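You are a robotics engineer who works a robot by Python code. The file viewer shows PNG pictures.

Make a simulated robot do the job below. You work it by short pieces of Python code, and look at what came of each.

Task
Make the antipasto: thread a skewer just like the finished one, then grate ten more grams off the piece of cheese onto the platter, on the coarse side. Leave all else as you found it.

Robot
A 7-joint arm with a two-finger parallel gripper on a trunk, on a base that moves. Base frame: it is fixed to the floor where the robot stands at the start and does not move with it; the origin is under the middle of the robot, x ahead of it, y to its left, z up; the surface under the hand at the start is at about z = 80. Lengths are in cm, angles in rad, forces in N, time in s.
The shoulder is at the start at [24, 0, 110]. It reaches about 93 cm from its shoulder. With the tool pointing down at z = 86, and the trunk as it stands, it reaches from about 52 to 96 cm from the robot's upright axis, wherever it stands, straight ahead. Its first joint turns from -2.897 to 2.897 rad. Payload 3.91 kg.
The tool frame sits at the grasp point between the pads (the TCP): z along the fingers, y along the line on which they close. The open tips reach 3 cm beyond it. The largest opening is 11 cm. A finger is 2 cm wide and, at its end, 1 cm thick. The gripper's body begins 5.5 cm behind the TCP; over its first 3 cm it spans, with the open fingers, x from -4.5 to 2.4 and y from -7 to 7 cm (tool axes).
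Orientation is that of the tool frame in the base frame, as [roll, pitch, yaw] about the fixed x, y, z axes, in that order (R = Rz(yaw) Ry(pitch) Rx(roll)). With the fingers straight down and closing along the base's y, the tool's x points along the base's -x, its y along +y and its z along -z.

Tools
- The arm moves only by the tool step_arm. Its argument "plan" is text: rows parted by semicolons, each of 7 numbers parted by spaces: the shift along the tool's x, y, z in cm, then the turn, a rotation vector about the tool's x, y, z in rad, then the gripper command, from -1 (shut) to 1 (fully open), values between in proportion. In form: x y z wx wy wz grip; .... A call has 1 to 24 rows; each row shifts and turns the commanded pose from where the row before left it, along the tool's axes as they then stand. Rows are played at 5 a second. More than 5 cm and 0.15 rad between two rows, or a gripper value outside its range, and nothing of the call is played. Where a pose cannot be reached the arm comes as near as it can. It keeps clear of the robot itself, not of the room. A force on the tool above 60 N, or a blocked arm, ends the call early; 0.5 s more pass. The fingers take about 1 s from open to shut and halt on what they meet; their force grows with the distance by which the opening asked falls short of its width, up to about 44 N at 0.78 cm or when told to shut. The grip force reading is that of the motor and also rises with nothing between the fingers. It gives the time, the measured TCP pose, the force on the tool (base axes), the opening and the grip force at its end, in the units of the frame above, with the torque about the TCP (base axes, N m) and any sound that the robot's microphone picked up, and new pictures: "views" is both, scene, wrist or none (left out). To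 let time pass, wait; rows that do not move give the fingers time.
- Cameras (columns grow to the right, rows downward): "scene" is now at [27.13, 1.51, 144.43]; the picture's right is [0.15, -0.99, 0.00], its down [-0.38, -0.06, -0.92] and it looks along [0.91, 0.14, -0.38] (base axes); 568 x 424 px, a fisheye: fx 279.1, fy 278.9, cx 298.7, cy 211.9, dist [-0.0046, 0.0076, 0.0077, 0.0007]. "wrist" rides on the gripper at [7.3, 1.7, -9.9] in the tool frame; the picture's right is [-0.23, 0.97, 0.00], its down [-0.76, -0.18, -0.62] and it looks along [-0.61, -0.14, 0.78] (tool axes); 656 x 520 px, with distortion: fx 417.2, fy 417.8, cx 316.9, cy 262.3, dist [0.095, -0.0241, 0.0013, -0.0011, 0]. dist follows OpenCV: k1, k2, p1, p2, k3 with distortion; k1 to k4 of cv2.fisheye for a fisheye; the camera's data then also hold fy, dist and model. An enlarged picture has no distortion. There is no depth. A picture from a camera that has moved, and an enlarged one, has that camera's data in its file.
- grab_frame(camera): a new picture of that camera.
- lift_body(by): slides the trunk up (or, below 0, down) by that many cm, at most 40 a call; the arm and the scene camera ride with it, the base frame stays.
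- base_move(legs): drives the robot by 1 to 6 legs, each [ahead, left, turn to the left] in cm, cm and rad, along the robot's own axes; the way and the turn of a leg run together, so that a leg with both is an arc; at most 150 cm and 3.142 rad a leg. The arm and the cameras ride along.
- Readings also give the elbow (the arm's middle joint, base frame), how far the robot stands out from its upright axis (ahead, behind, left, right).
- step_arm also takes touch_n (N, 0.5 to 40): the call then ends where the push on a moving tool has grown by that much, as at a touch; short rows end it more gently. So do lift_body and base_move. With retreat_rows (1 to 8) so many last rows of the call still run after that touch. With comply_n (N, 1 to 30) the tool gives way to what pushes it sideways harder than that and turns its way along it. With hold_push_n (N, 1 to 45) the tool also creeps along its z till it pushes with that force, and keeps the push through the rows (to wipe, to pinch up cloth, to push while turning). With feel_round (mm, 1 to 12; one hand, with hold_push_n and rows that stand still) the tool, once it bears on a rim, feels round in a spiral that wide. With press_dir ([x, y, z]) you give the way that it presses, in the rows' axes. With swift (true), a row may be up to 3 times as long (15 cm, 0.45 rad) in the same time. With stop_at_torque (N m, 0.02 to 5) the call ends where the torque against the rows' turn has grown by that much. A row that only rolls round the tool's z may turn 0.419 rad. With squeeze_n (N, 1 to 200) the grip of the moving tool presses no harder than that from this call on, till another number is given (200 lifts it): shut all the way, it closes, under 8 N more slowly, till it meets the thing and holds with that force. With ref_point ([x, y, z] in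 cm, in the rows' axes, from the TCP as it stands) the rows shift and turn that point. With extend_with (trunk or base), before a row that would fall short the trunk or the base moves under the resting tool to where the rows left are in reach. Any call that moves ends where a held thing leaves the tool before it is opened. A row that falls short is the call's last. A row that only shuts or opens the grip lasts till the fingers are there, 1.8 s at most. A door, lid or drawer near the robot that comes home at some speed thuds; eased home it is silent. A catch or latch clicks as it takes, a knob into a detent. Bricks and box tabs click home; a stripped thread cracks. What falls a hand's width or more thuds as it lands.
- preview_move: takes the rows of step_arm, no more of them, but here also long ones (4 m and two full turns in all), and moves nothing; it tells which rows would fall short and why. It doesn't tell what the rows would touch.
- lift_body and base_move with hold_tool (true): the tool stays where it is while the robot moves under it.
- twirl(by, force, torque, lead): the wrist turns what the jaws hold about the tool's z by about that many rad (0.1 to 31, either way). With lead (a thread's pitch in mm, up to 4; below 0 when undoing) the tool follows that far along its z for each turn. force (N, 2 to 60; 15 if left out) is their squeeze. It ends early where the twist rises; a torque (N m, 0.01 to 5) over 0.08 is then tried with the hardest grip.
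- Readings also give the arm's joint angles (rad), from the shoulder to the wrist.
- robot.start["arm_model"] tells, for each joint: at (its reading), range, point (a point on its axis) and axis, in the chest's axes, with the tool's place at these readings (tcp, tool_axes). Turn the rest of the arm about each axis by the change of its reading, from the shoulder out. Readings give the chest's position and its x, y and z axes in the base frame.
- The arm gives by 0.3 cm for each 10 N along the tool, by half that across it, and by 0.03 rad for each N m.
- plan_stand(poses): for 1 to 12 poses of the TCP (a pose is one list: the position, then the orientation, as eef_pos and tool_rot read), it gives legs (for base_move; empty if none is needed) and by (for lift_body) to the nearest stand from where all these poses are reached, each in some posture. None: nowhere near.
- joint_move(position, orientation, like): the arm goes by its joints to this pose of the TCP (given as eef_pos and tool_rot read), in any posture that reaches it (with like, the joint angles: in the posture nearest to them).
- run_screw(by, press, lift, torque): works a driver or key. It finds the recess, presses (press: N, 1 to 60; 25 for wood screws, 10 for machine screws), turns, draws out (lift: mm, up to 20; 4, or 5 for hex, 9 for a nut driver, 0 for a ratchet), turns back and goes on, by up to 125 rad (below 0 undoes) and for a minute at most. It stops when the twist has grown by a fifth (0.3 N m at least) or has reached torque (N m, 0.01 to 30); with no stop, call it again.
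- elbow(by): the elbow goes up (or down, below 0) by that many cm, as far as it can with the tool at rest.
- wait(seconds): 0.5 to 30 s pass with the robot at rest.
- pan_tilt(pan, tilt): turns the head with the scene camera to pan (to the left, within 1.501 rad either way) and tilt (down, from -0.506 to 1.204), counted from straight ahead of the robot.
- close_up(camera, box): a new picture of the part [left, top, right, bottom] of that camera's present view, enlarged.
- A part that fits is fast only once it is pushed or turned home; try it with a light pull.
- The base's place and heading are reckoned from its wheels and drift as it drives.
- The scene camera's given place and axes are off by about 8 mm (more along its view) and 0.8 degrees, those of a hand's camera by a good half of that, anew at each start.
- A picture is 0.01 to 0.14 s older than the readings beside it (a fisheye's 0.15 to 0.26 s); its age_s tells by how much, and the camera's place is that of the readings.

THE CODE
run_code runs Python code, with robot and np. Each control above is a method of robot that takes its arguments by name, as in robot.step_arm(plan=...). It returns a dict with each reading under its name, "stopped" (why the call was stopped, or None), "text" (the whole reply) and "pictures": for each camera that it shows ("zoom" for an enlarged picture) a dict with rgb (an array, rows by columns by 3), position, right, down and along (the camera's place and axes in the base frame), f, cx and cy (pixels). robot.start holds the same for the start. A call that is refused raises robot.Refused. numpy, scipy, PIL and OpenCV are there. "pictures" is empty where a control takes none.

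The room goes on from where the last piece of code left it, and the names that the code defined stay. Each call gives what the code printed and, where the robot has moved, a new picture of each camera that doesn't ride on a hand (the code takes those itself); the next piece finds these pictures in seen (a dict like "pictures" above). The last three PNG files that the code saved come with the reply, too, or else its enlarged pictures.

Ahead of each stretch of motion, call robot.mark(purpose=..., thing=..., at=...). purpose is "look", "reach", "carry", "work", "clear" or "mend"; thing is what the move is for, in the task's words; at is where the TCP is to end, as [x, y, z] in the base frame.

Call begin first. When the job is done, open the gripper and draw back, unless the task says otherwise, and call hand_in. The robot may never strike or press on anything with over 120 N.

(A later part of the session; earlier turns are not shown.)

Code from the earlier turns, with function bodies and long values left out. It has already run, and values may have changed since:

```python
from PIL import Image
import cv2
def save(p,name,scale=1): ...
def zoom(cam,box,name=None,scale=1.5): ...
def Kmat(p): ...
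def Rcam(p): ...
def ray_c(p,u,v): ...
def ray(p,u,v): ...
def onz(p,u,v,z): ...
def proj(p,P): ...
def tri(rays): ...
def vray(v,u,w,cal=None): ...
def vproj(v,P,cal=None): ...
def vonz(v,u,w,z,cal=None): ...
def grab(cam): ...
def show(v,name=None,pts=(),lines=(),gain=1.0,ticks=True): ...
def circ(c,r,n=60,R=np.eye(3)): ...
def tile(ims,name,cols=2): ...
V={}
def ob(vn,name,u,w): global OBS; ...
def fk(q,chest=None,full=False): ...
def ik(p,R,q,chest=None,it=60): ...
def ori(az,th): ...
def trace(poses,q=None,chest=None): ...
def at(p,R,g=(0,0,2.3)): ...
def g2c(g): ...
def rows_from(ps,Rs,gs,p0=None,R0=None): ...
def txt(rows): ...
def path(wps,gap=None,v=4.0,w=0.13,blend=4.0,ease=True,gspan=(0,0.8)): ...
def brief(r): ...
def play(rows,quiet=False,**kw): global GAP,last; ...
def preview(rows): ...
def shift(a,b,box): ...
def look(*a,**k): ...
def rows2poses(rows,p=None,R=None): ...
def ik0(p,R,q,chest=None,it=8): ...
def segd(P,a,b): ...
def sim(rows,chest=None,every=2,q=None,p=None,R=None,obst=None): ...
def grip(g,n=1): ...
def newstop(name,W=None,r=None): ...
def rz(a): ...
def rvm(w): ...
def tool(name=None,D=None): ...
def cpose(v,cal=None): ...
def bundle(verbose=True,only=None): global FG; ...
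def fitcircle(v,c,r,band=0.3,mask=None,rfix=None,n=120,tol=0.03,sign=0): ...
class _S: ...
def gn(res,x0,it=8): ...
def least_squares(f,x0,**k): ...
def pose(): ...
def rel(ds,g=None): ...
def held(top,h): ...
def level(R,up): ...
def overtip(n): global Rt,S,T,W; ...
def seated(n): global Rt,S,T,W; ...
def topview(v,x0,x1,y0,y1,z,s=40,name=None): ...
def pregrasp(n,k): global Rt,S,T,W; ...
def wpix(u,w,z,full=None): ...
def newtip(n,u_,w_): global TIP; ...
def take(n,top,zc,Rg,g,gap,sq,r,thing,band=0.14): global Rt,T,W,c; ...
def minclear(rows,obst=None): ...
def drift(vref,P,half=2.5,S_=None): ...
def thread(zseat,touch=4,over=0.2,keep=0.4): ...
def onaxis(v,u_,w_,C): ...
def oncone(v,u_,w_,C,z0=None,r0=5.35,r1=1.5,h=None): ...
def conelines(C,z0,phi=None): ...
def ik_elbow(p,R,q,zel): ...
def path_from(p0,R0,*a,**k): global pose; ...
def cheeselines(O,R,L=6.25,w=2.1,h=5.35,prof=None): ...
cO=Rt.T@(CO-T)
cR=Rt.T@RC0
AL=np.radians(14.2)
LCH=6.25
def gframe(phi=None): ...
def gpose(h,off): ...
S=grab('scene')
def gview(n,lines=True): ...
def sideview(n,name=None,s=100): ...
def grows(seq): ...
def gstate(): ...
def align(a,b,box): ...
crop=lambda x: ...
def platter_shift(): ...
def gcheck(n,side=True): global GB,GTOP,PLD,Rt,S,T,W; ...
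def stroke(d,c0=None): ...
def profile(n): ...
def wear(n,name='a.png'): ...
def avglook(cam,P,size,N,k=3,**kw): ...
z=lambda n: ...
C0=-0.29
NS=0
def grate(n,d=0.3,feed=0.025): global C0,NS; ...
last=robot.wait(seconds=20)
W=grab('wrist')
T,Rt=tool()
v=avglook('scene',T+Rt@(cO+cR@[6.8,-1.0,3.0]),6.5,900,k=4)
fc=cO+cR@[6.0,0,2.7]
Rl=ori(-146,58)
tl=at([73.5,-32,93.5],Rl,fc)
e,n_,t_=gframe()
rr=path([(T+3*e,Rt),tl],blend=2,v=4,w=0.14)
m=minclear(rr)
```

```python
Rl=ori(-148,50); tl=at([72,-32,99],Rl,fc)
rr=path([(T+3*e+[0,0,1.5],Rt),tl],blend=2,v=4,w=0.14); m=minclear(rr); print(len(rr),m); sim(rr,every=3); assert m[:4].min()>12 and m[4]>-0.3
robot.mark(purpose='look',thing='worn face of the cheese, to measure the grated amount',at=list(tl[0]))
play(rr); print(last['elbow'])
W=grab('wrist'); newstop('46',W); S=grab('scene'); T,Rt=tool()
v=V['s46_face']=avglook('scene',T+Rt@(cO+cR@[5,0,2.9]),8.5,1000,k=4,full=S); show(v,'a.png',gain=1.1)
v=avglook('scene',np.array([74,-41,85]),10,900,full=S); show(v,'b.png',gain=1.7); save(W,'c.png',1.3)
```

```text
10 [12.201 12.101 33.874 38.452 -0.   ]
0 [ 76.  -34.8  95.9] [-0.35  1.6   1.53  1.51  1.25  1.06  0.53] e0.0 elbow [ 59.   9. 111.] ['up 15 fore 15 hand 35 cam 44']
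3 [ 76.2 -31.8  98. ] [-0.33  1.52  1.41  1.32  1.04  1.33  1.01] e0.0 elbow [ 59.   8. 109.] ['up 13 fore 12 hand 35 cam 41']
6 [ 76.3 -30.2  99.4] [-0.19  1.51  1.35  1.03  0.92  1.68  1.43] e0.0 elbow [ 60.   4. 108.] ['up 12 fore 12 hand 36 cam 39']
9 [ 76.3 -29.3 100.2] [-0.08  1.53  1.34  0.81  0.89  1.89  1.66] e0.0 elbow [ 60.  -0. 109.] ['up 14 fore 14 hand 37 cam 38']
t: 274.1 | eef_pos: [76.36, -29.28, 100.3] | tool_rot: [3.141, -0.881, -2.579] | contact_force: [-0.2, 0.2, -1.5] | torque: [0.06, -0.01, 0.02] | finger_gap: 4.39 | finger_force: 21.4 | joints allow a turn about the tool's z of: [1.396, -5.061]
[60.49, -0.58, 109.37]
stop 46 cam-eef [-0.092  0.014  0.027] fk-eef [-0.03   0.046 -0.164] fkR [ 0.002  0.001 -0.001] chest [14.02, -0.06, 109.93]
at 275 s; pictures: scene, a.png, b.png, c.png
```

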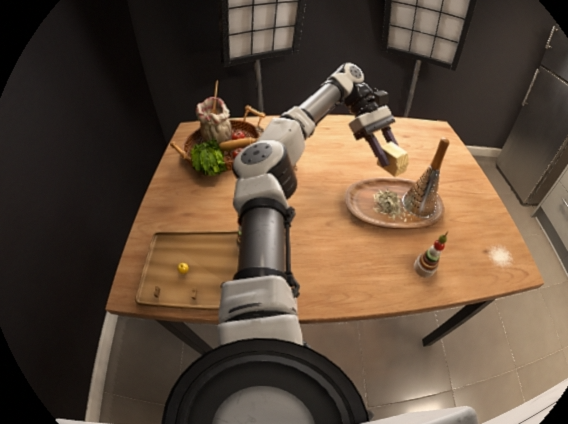

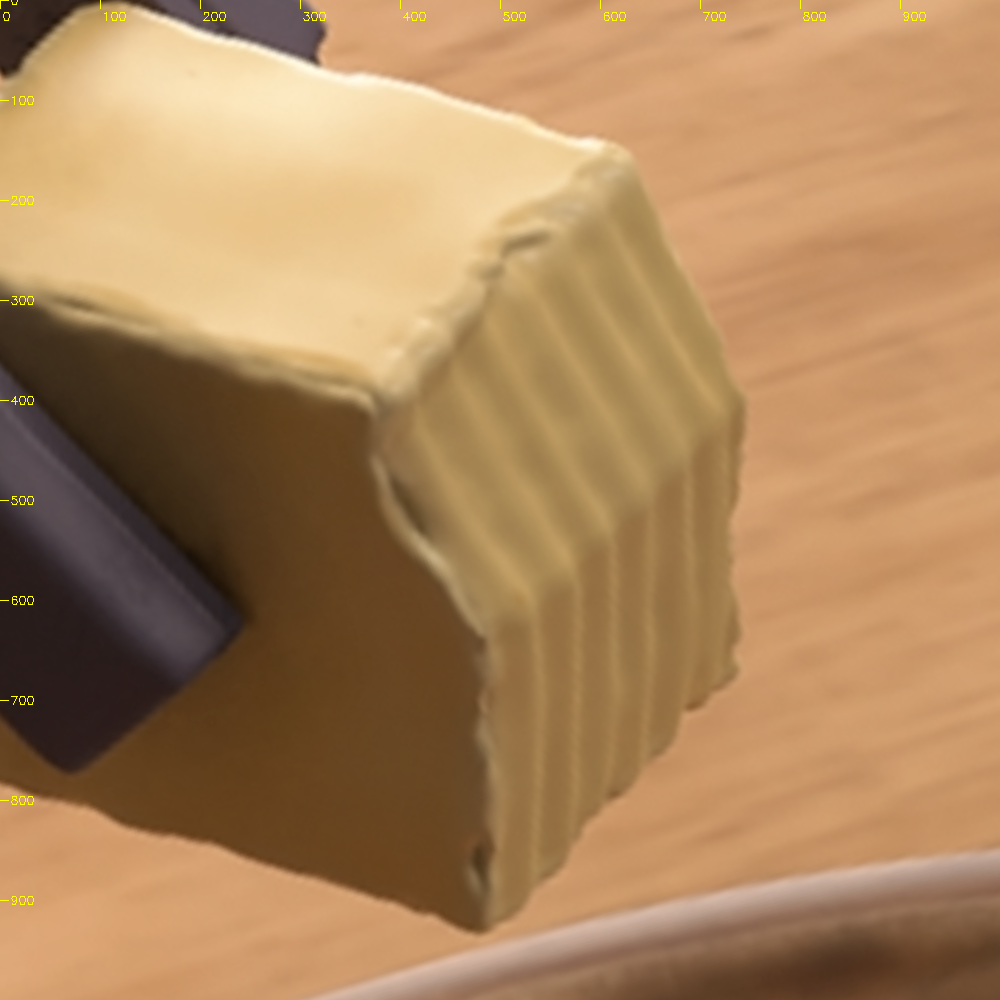

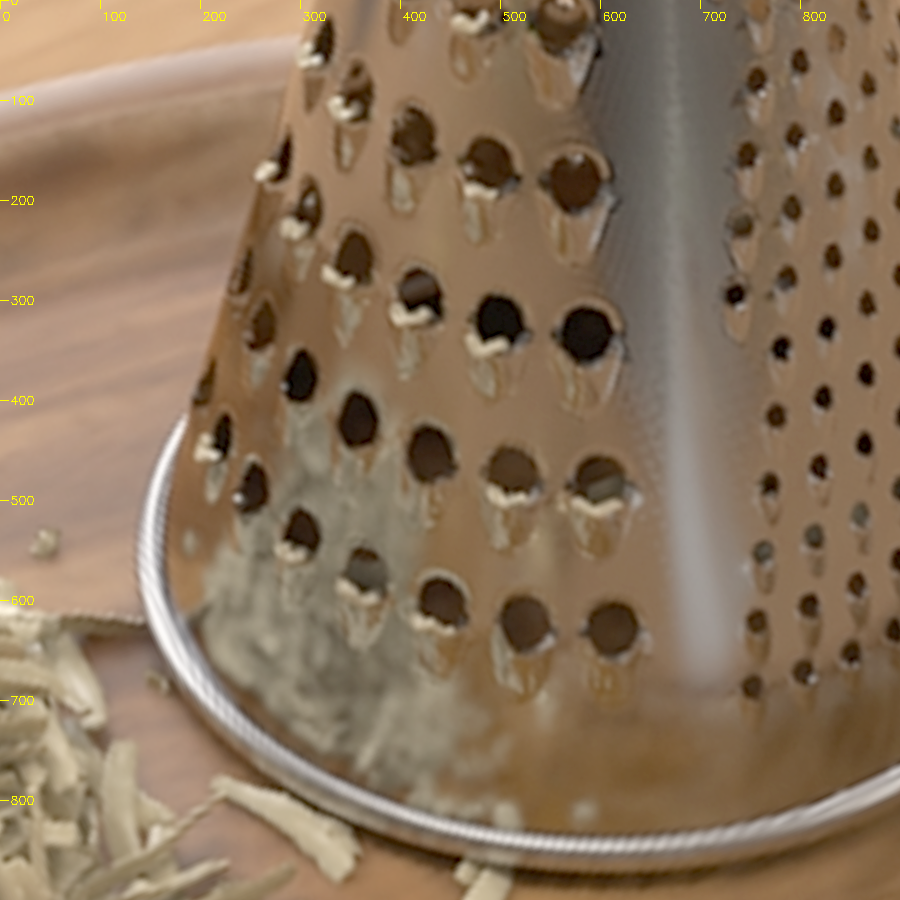

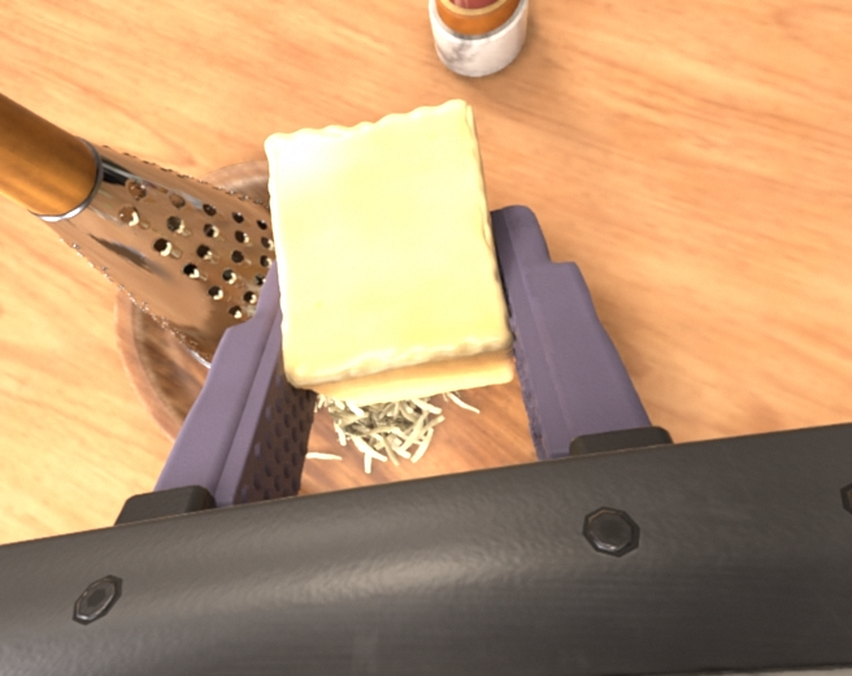

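```python
GP=np.array([75.35,-44.33,80.86]); PITCH=0.0; EDGE=np.array([LCH,0,0])
def gpose(h,off):
    e,n,t=gframe(); a=np.radians(PITCH); k=np.array([0,0,1.]); u_=-np.cos(a)*e-np.sin(a)*k; up_=-np.sin(a)*e+np.cos(a)*k
    R=np.array([u_,np.cross(up_,u_),up_]).T@cR.T; P=GP+e*(5.2-np.tan(AL)*h)+[0,0,h]+off*n
    return P-R@(cO+cR@EDGE),R
def gstate():
    T,R=pose(); e,n,t=gframe(); P=T+R@(cO+cR@EDGE); B0=GP+e*5.2
    off=(P-B0)@n; h=(P-off*n-GP)[2]; F=np.array(last.get('mean force',last['contact_force']))
    print('h %.2f off %.2f side %.2f | Fn %.2f Ft %.2f Fside %.2f'%(h,off,(P-GP)@np.cross([0,0,1],e),(F+[0,0,1.47])@n,-(F+[0,0,1.47])@t,F@np.cross([0,0,1],e))); return h,off
rr=path([gpose(12,4),gpose(10.5,0.9)],blend=2,v=4,w=0.14); print(minclear(rr)); sim(path([gpose(12,4),gpose(10.5,0.9),gpose(3,0)],blend=2,v=4,w=0.14),every=3)
```

```text
[10.899  9.925 29.733 38.394 -0.   ]
0 [ 76.3 -29.5 100.2] [-0.12  1.51  1.32  0.87  0.89  1.84  1.6 ] e0.0 elbow [ 60.   1. 109.] ['up 13 fore 13 hand 37 cam 38']
3 [ 76.2 -31.   99.1] [-0.31  1.45  1.33  1.21  0.94  1.45  1.23] e0.0 elbow [ 59.   7. 106.] ['up 11 fore 10 hand 34 cam 39']
6 [ 76.  -32.5  98.1] [-0.44  1.45  1.41  1.5   1.09  1.07  0.82] e0.0 elbow [ 58.  12. 106.] ['up 13 fore 10 hand 30 cam 39']
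9 [ 75.8 -34.9  90.5] [-0.43  1.38  1.54  1.55  1.24  0.86  0.7 ] e0.0 elbow [ 58.  12. 103.] ['up 11 fore 7 hand 29 cam 39']
11 [ 75.9 -34.6  87.7] [-0.44  1.34  1.57  1.54  1.26  0.84  0.74] e0.0 elbow [ 57.  12. 102.] ['up 11 fore 5 hand 28 cam 39']
at 275 s; pictures: none, as the robot has not moved
```

```python
qe,e_=ik_elbow(*pose(),np.array(last['joint angles']),116); print(qe,e_)
sim(path([gpose(12,4),gpose(10.5,0.9),gpose(3,0)],blend=2,v=4,w=0.14),every=5,q=qe); assert e_<0.1
robot.mark(purpose='work',thing='grate the cheese on the coarse side',at=list(gpose(3,0)[0]))
last=robot.elbow(by=6.5); print(last['elbow'])
rr=path([gpose(12,4),gpose(10.5,0.8)],blend=2,v=4,w=0.14); assert minclear(path([gpose(12,4),gpose(10.5,0.9),gpose(3,0)]))[:2].min()>11
play(rr); print(last['elbow']); W=grab('wrist'); newstop('47',W); S=grab('scene'); gstate(); sideview('47'); gview('47',False)
play(grows([(10.2,0.55)]+[(h,o) for h,o in zip(np.linspace(9.7,3.2,14),np.linspace(0.42,0.0,14))]+[(3.1,0.0)]*5),touch_n=9); print(last['elbow'])
gcheck('48')
```

```text
[-0.07   1.775  1.933  0.807  0.337  1.751  1.871] 6.034522030348957e-12
0 [ 76.3 -29.5 100.2] [-0.1   1.78  1.93  0.87  0.32  1.68  1.83] e0.0 elbow [ 60.   0. 116.] ['up 21 fore 20 hand 37 cam 38']
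5 [ 76.1 -32.   98.4] [-0.36  1.91  1.95  1.41  0.24  0.91  1.41] e0.0 elbow [ 57.   9. 121.] ['up 25 fore 21 hand 31 cam 39']
10 [ 75.9 -34.6  88.5] [-0.32  1.83  2.08  1.54  0.27  0.49  1.3 ] e0.0 elbow [ 58.   8. 117.] ['up 21 fore 16 hand 28 cam 39']
11 [ 75.9 -34.6  87.7] [-0.32  1.81  2.09  1.54  0.28  0.49  1.31] e0.0 elbow [ 59.   8. 117.] ['up 21 fore 16 hand 28 cam 39']
[59.95, -0.4, 115.35]
t: 278.5 | eef_pos: [75.78, -35.84, 95.5] | tool_rot: [-3.141, -0.873, -1.634] | contact_force: [0.7, -0.1, -2.1] | torque: [0.03, 0.01, 0.0] | finger_gap: 4.39 | finger_force: 21.5 | joints allow a turn about the tool's z of: [2.269, -4.712]
[57.51, 8.34, 121.04]
stop 47 cam-eef [-0.013  0.09  -0.101] fk-eef [-0.016  0.113 -0.095] fkR [ 0.    -0.002  0.003] chest [14.07, 0.05, 110.09]
h 10.56 off 0.68 side 0.07 | Fn -0.22 Ft -0.60 Fside -0.70
t: 283.5 | eef_pos: [75.82, -34.36, 87.84] | tool_rot: [-3.138, -0.875, -1.621] | contact_force: [-0.1, 0.7, -0.1] | mean force: [0.35, 0.69, -1.04] | torque: [-0.01, -0.01, 0.04] | finger_gap: 4.39 | finger_force: 21.9 | joints allow a turn about the tool's z of: [2.269, -5.061]
[58.48, 8.44, 116.22]
stop 48 cam-eef [0.016 0.    0.017] fk-eef [ 0.014 -0.008 -0.18 ] fkR [0.    0.001 0.001] chest [13.97, -0.05, 110.17]
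h 3.06 off 0.21 side 0.01 | Fn 0.79 Ft 0.24 Fside -0.31
base [ 75.41  -44.479  81.06 ] 35
top [ 75.6   -44.195] 0.99
platter shift [-0.2 -1.3] 0.79
at 286 s; pictures: scene, a.png, b.png, c.png
```

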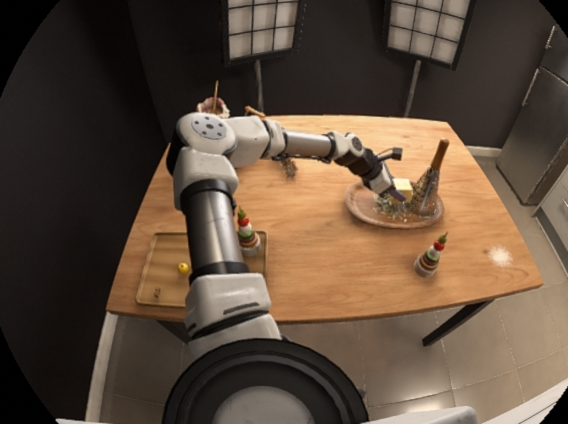

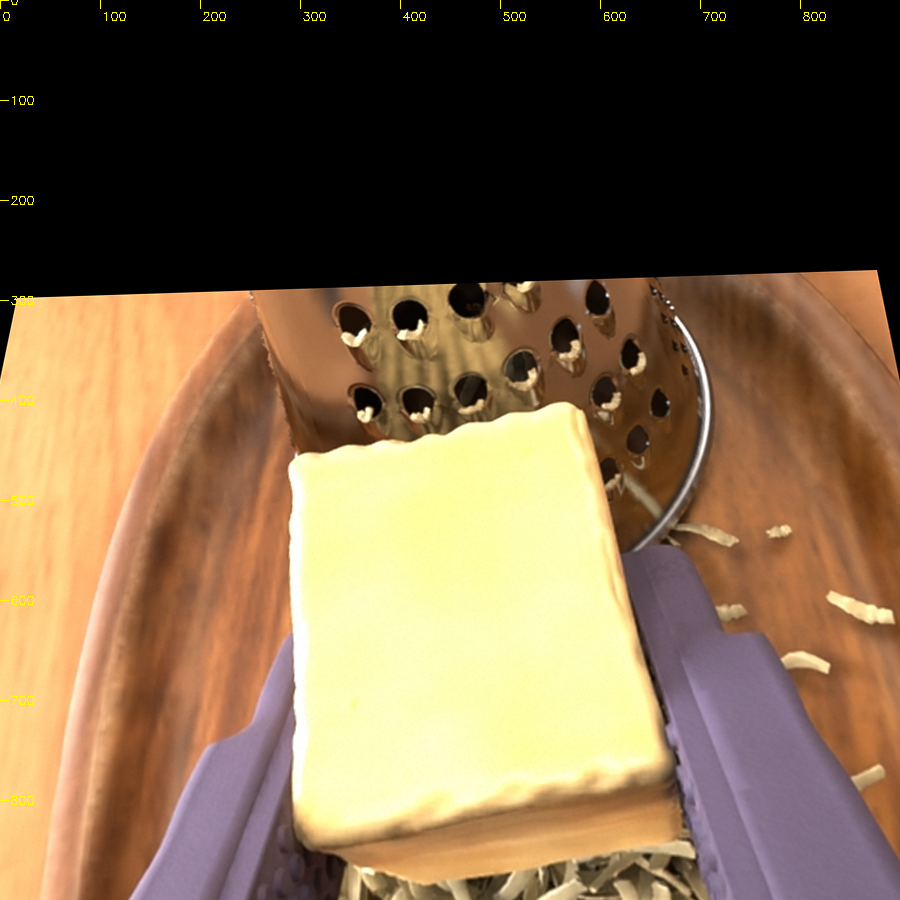

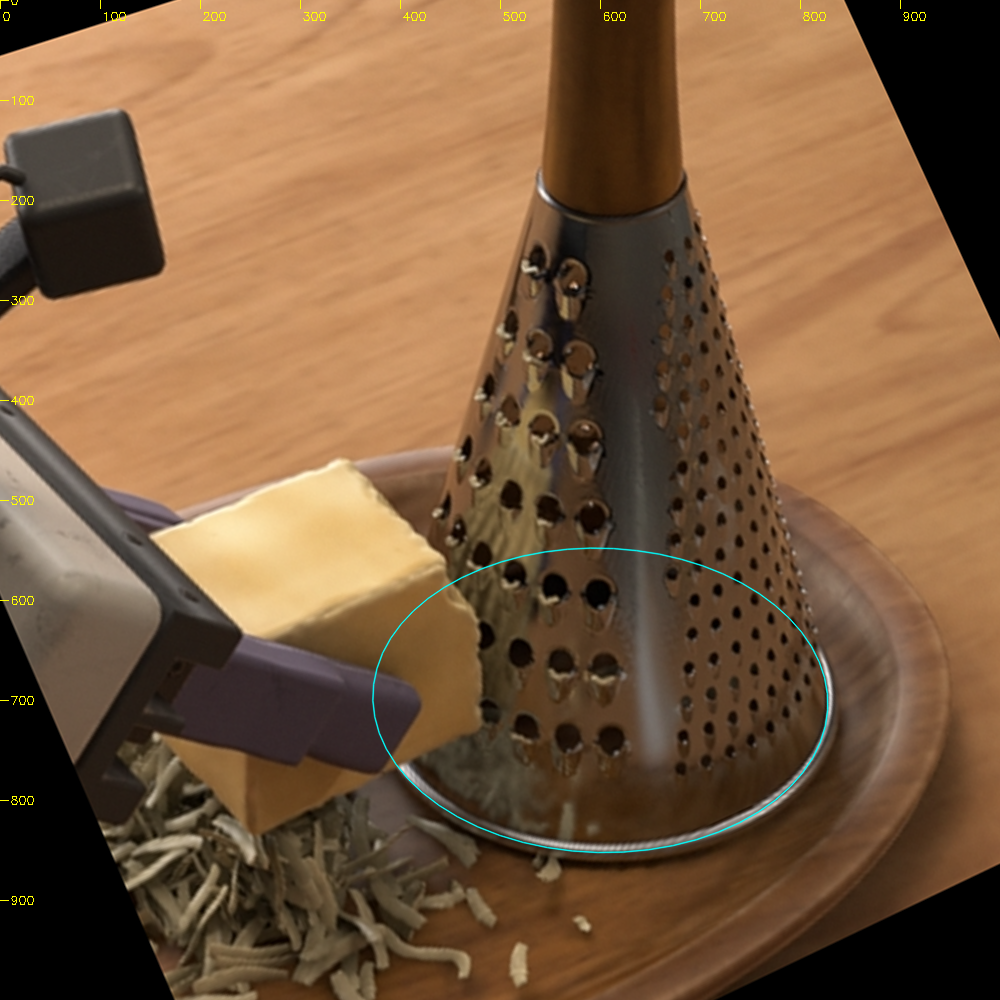

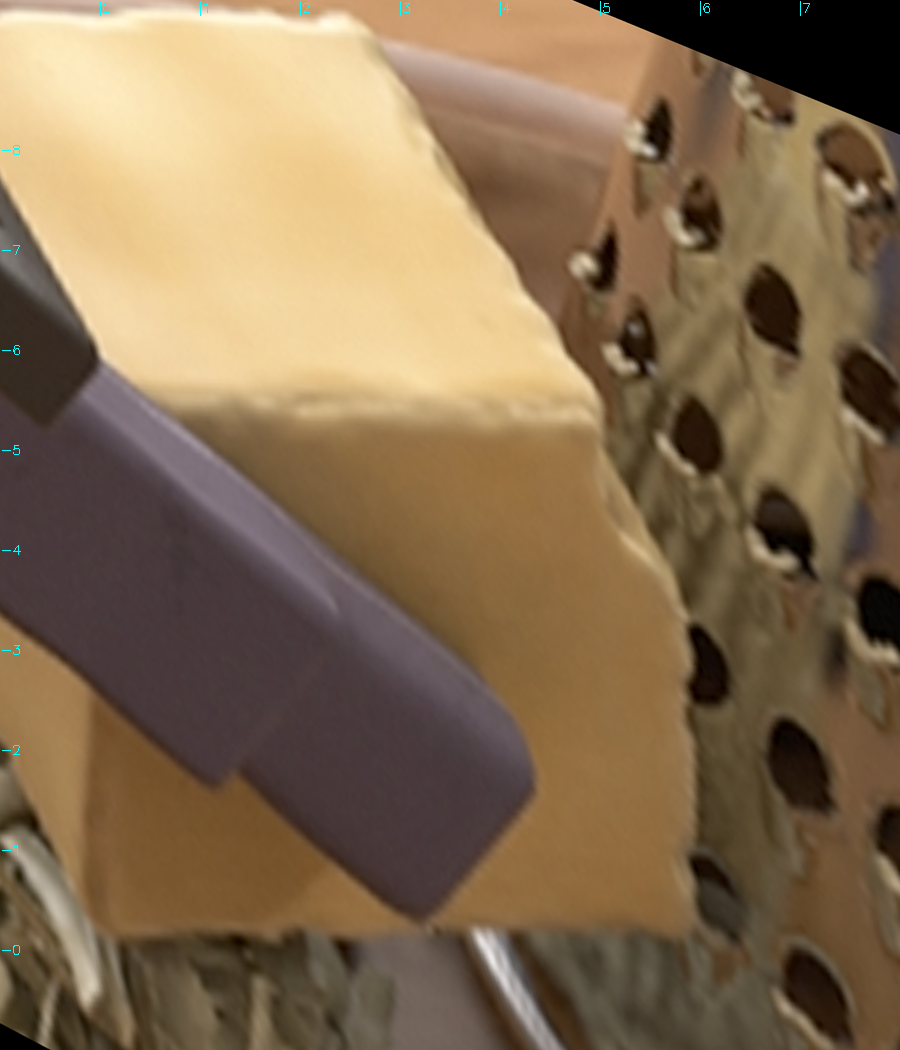

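```python
play(grows([(3.4,0.8),(6.5,1.0),(9.5,0.9),(10.0,0.6)]),quiet=True); gstate()
play(grows([(9.7,0.35)]+[(h,o) for h,o in zip(np.linspace(9.2,3.2,13),np.linspace(0.2,-0.3,13))]+[(3.1,-0.3)]*5),touch_n=10)
gcheck('49')
A=V['s48_side']['side']; Bm,sh,cc=align(A,V['s49_side']['side'],(380,640,575,920)); tile([crop(A),crop(Bm),crop(np.dstack([A[...,0],Bm[...,0],Bm[...,0]]))],'c.png',3)
```

```text
h 9.91 off 0.67 side -0.03 | Fn 0.29 Ft -0.10 Fside -0.08
t: 294.0 | eef_pos: [75.83, -34.86, 87.77] | tool_rot: [3.129, -0.874, -1.618] | contact_force: [-0.2, -0.1, -0.1] | mean force: [-0.13, 0.63, -0.92] | torque: [0.03, -0.01, 0.01] | finger_gap: 4.39 | finger_force: 22.1 | joints allow a turn about the tool's z of: [2.269, -4.887]
stop 49 cam-eef [-0.03  -0.092  0.007] fk-eef [ 0.075 -0.057 -0.105] fkR [ 0.001 -0.001  0.003] chest [13.97, -0.05, 110.14]
h 3.11 off -0.32 side 0.08 | Fn 0.74 Ft 0.38 Fside 0.16
base [ 75.343 -45.2    81.06 ] 22
top [ 75.675 -44.42 ] 0.99
platter shift [-0.2 -1.4] 0.79
at 296 s; pictures: scene, a.png, b.png, c.png
```

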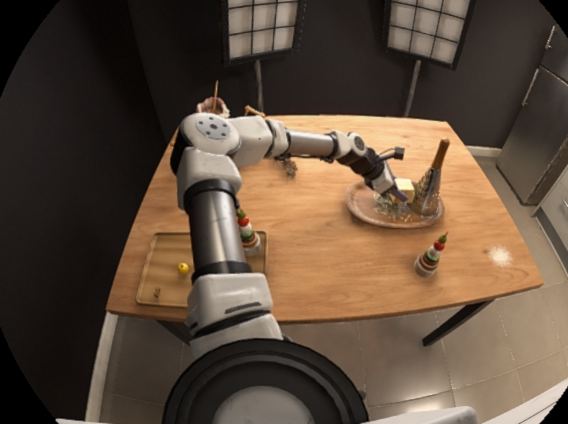

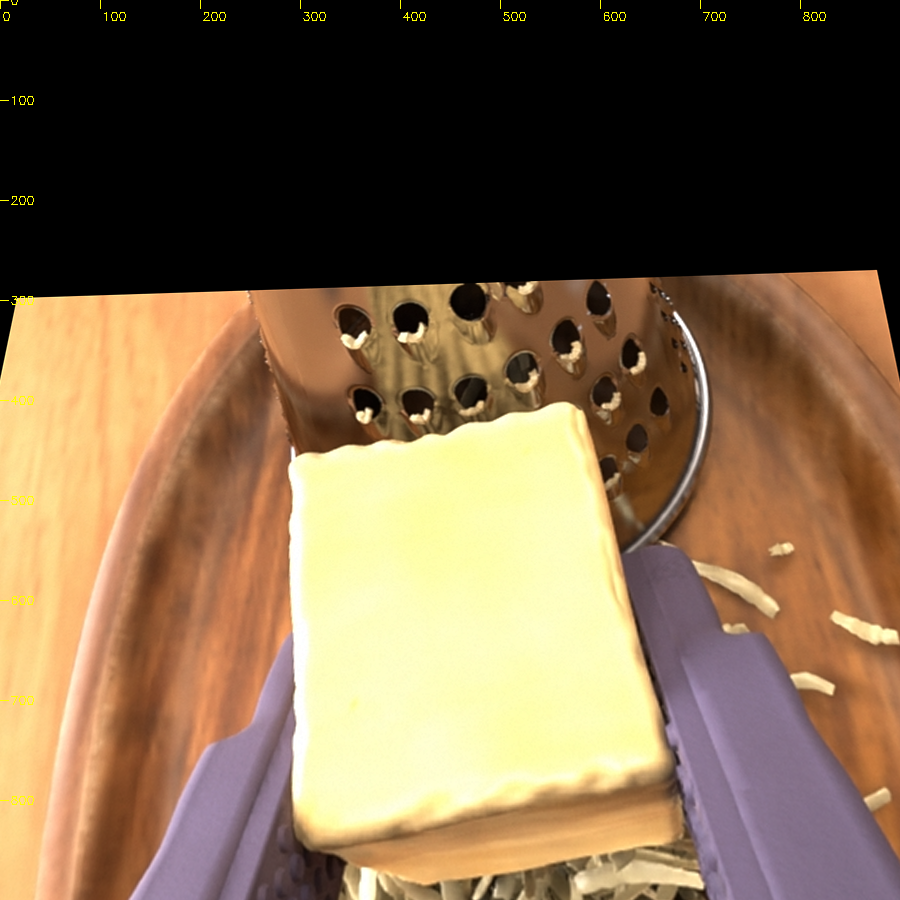

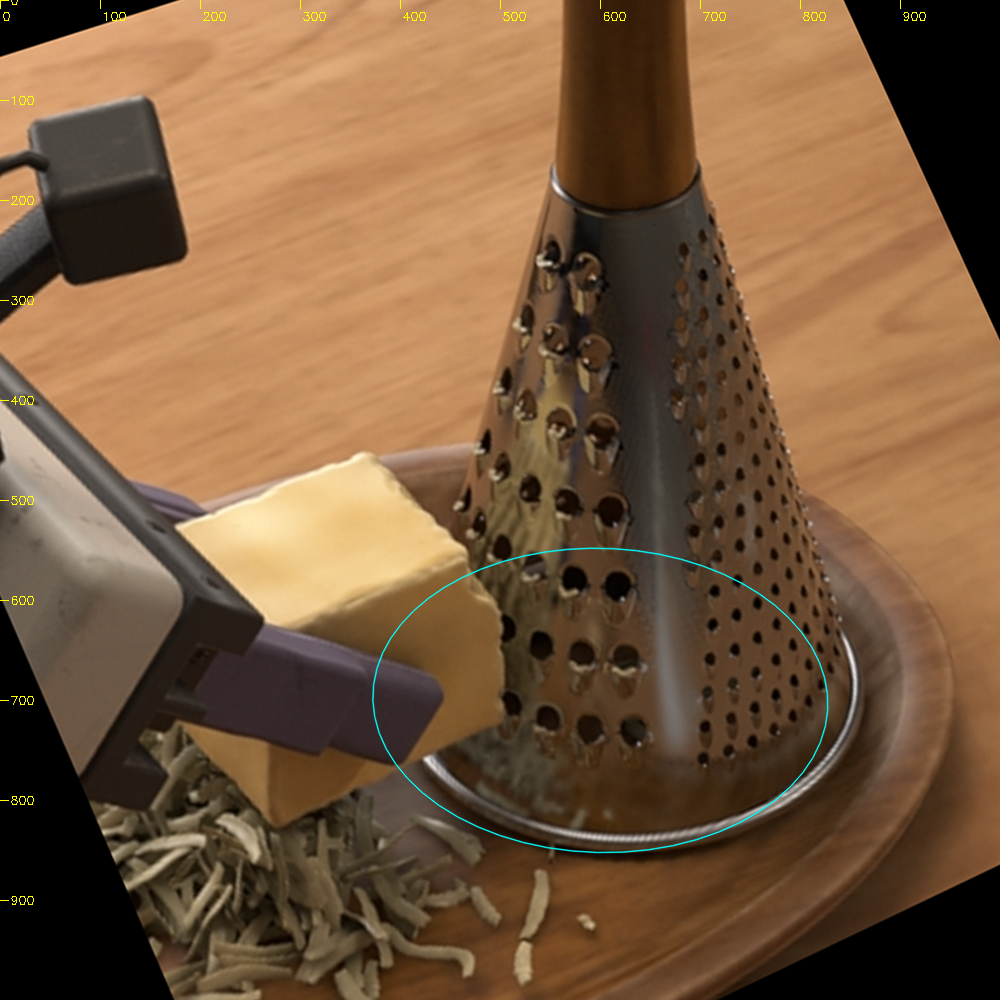

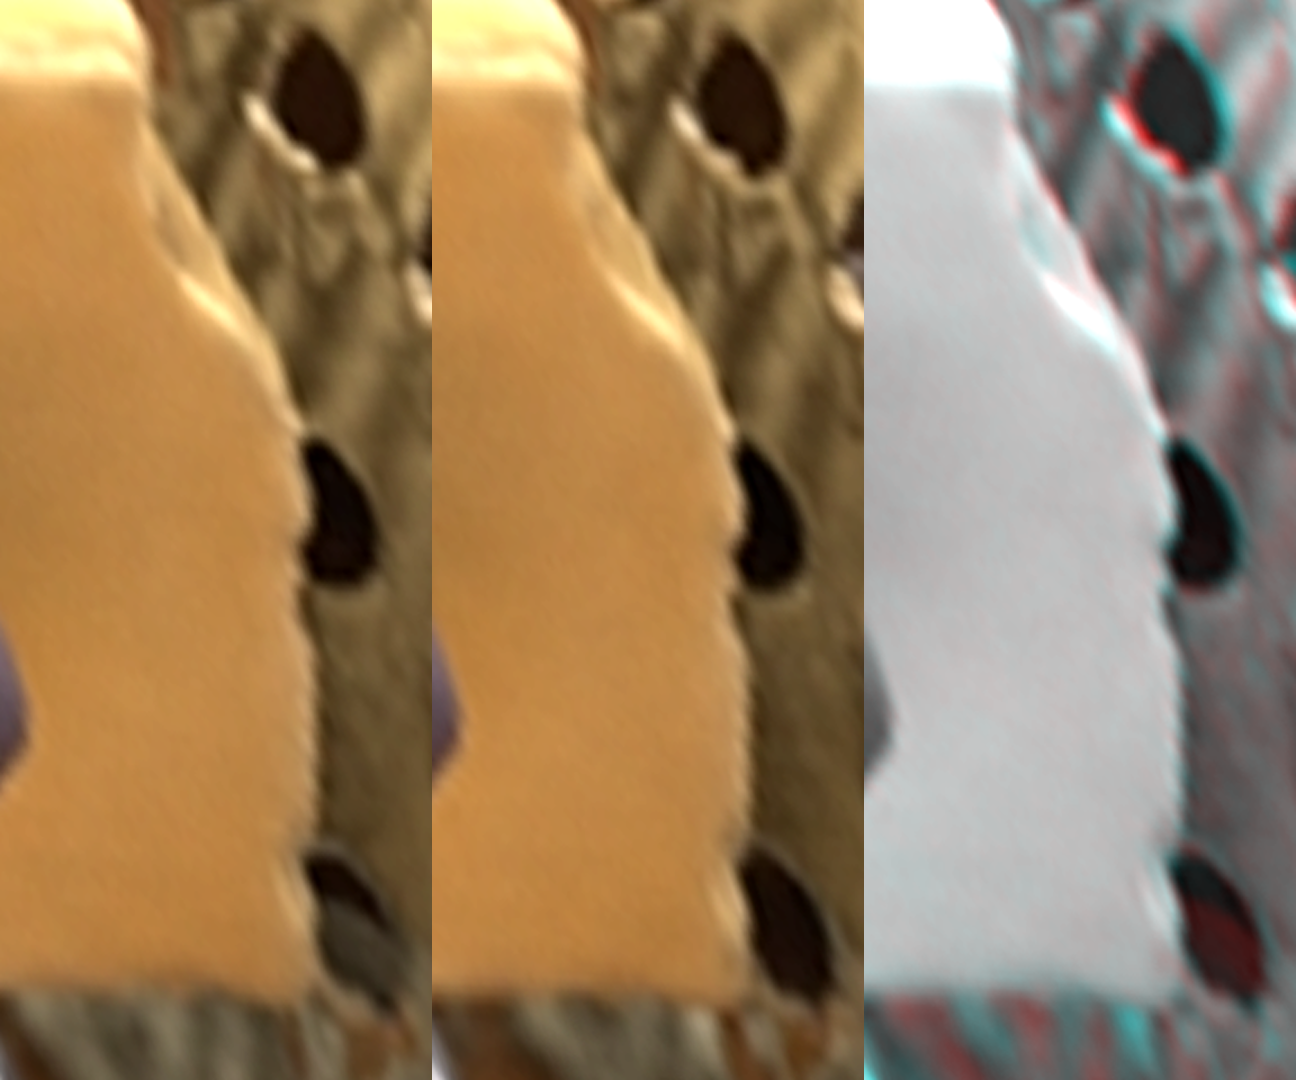

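```python
def stroke(d,c0):
    prof=[(11.6,0.75),(10.4,0.3),(8.9,0.13),(7.4,0.08),(5.9,0.04),(4.5,0.0),(3.3,0.05),(3.0,0.75),(5.6,1.2),(9.3,1.2),(11.9,1.1)]
    return [(h,c0+o) for h,o in prof]
C0=-0.3; W49=V['w49_ch']
def grate(n,feed=0.0,pre=(),end_low=False):
    global C0,NS
    seq=[]
    for i in range(n): seq+=stroke(0,C0); C0-=feed; NS+=1
    if end_low: seq=seq[:-3]
    rr=grows(list(pre)+seq); cuts=[0]+list(range(len(pre)+(11 if len(pre)>2 else 22),len(rr),22))+[len(rr)]
    for a,b in zip(cuts[:-1],cuts[1:]):
        r_=play(rr[a:b],quiet=True); gstate()
        extra=[l for l in r_['text'].split('\n') if 'sound' in l or 'heard' in l]
        if extra: print(extra); break
        if r_['stopped']: break
grate(9,feed=0.015,pre=[(3.3,0.6),(7,0.9),(10.5,0.9),(11.9,0.8)]); gcheck('50')
A=V['s47_side']['side']; Bm,sh,cc=align(A,V['s50_side']['side'],(380,640,560,930)); tile([crop(A),crop(Bm),crop(np.dstack([A[...,0],Bm[...,0],Bm[...,0]]))],'c.png',3)
```

```text
h 11.89 off 0.72 side 0.08 | Fn 0.04 Ft 0.06 Fside -0.40
h 11.98 off 0.80 side 0.08 | Fn -0.18 Ft -0.19 Fside 0.49
h 11.75 off 0.84 side 0.13 | Fn -0.35 Ft -0.46 Fside 0.59
h 12.00 off 0.53 side 0.01 | Fn -0.66 Ft -0.07 Fside 0.47
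h 11.97 off 0.37 side -0.04 | Fn -0.35 Ft 0.37 Fside 0.58
stop 50 cam-eef [0.029 0.19  0.111] fk-eef [-0.054  0.057  0.107] fkR [-0.001  0.002 -0.001] chest [14.05, 0.05, 110.11]
h 12.00 off 0.44 side -0.05 | Fn -0.35 Ft 0.37 Fside 0.58
base [ 75.324 -45.128  81.06 ] 31
top [ 75.625 -44.595] 0.99
platter shift [-0.25 -1.6 ] 0.79
at 324 s; pictures: scene, a.png, b.png, c.png
```

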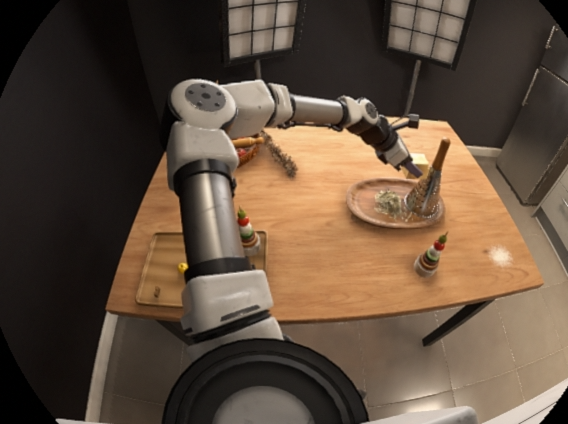

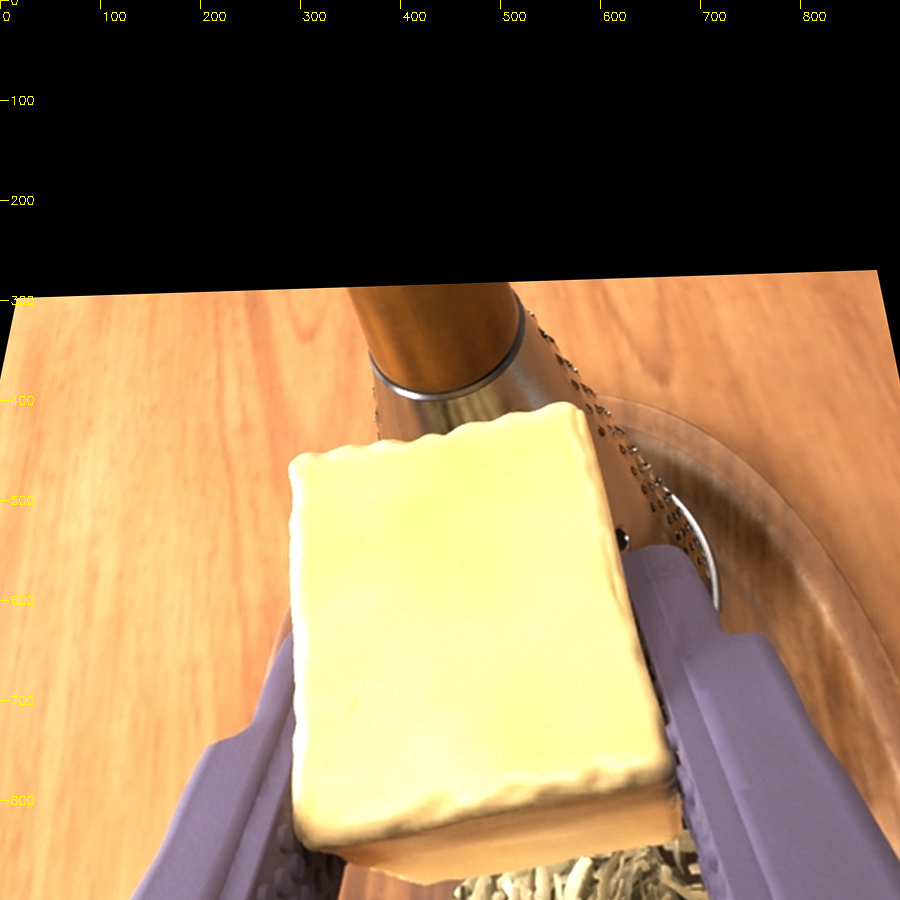

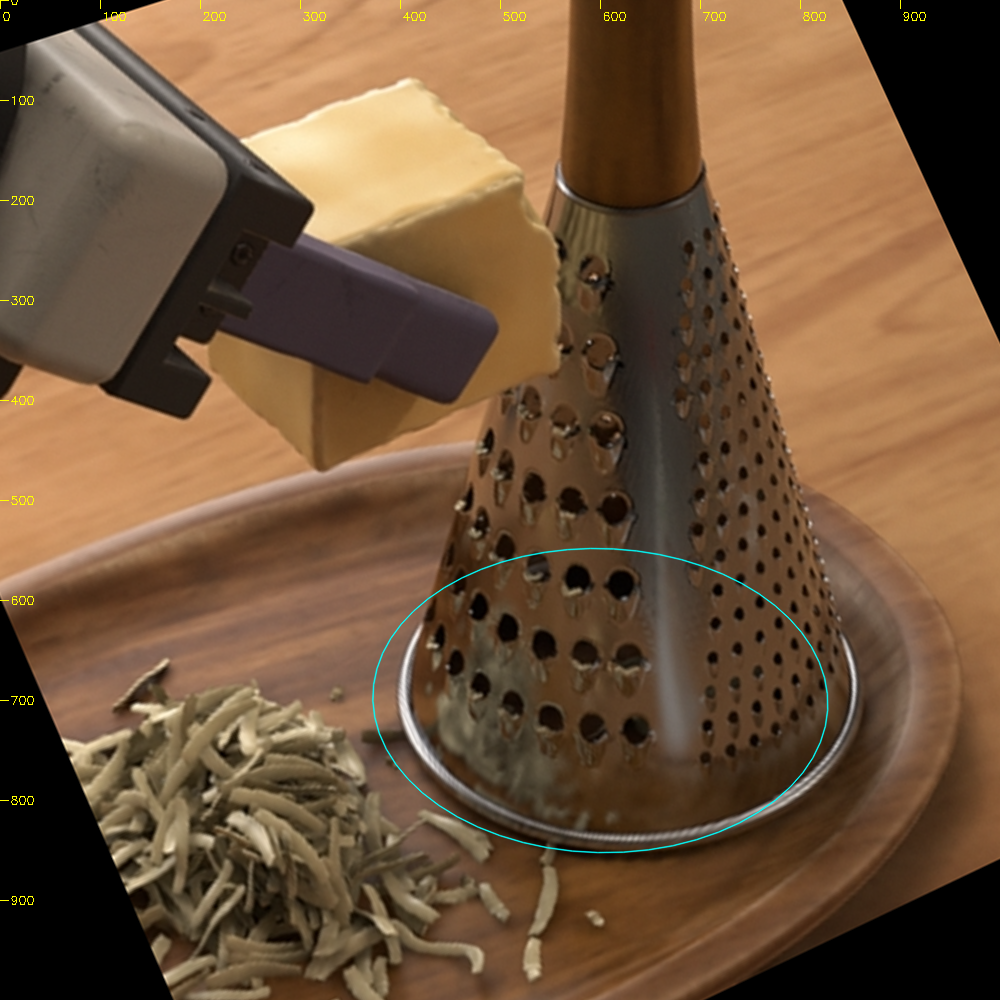

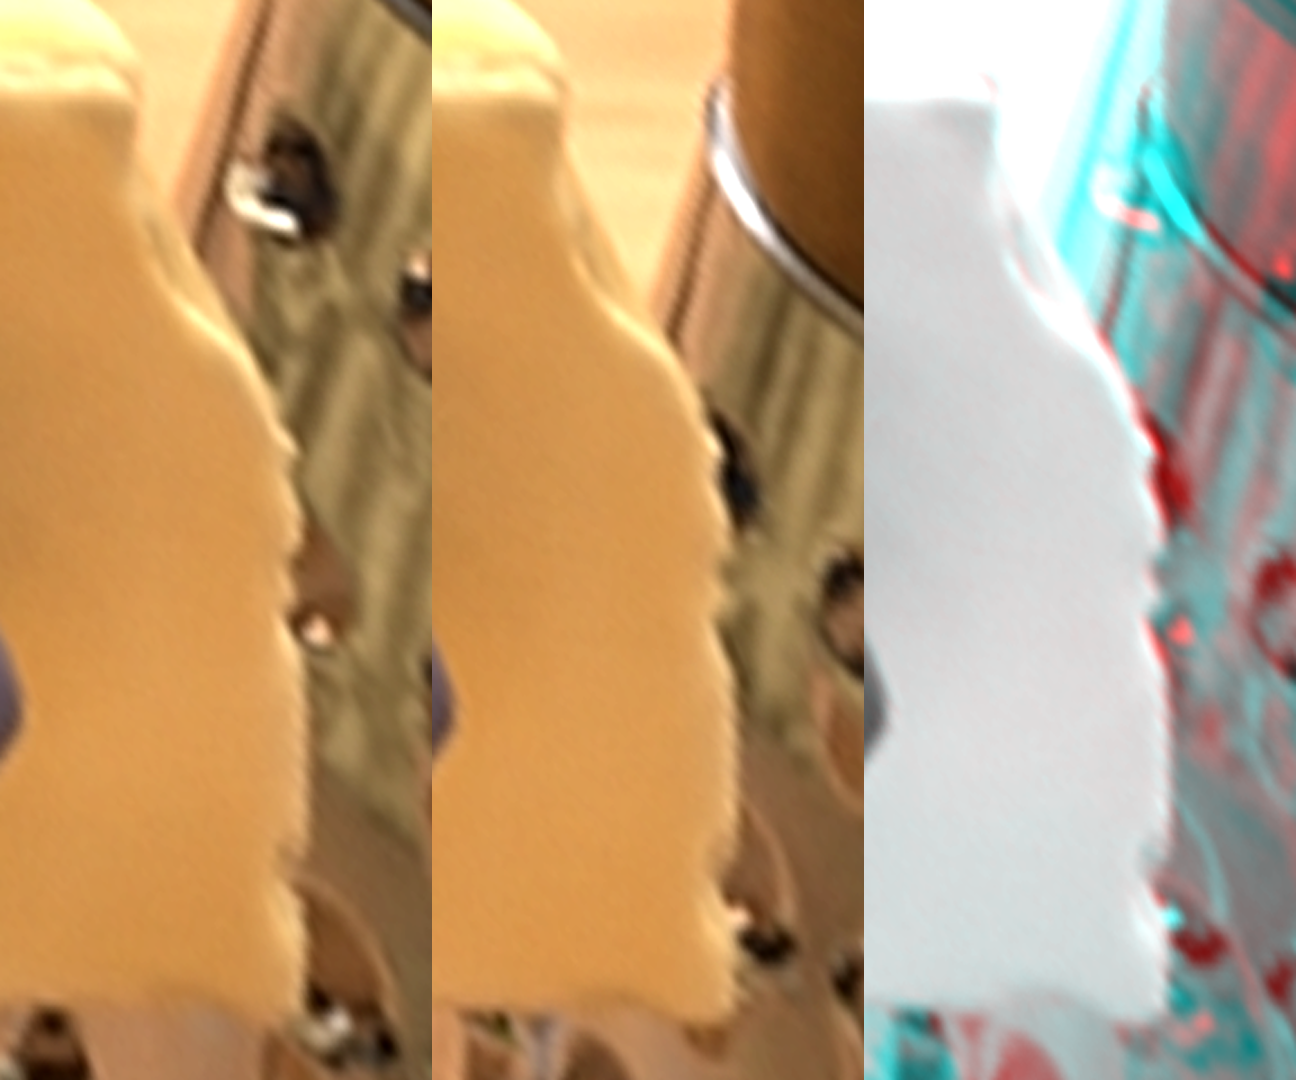

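```python
v=V['s50_in']=avglook('scene',np.array([73,-42,85]),9,1100,k=6,full=S)
im=np.clip(v['rgb'].astype(float)*3.2,0,255).astype(np.uint8); Image.fromarray(im).save('a.png')
z=lambda n: cv2.resize(np.clip(V[n]['rgb'][275:500,325:690]*3.5,0,255).astype(np.uint8),None,fx=3,fy=3,interpolation=cv2.INTER_CUBIC)
tile([z('w48_ch'),z('w49_ch')],'b.png',1)
tile([z('w39_ch'),z('w41_ch'),z('w40_ch'),z('w43_ch')],'c.png',2)
```

```text
at 328 s; pictures: a.png, b.png
```

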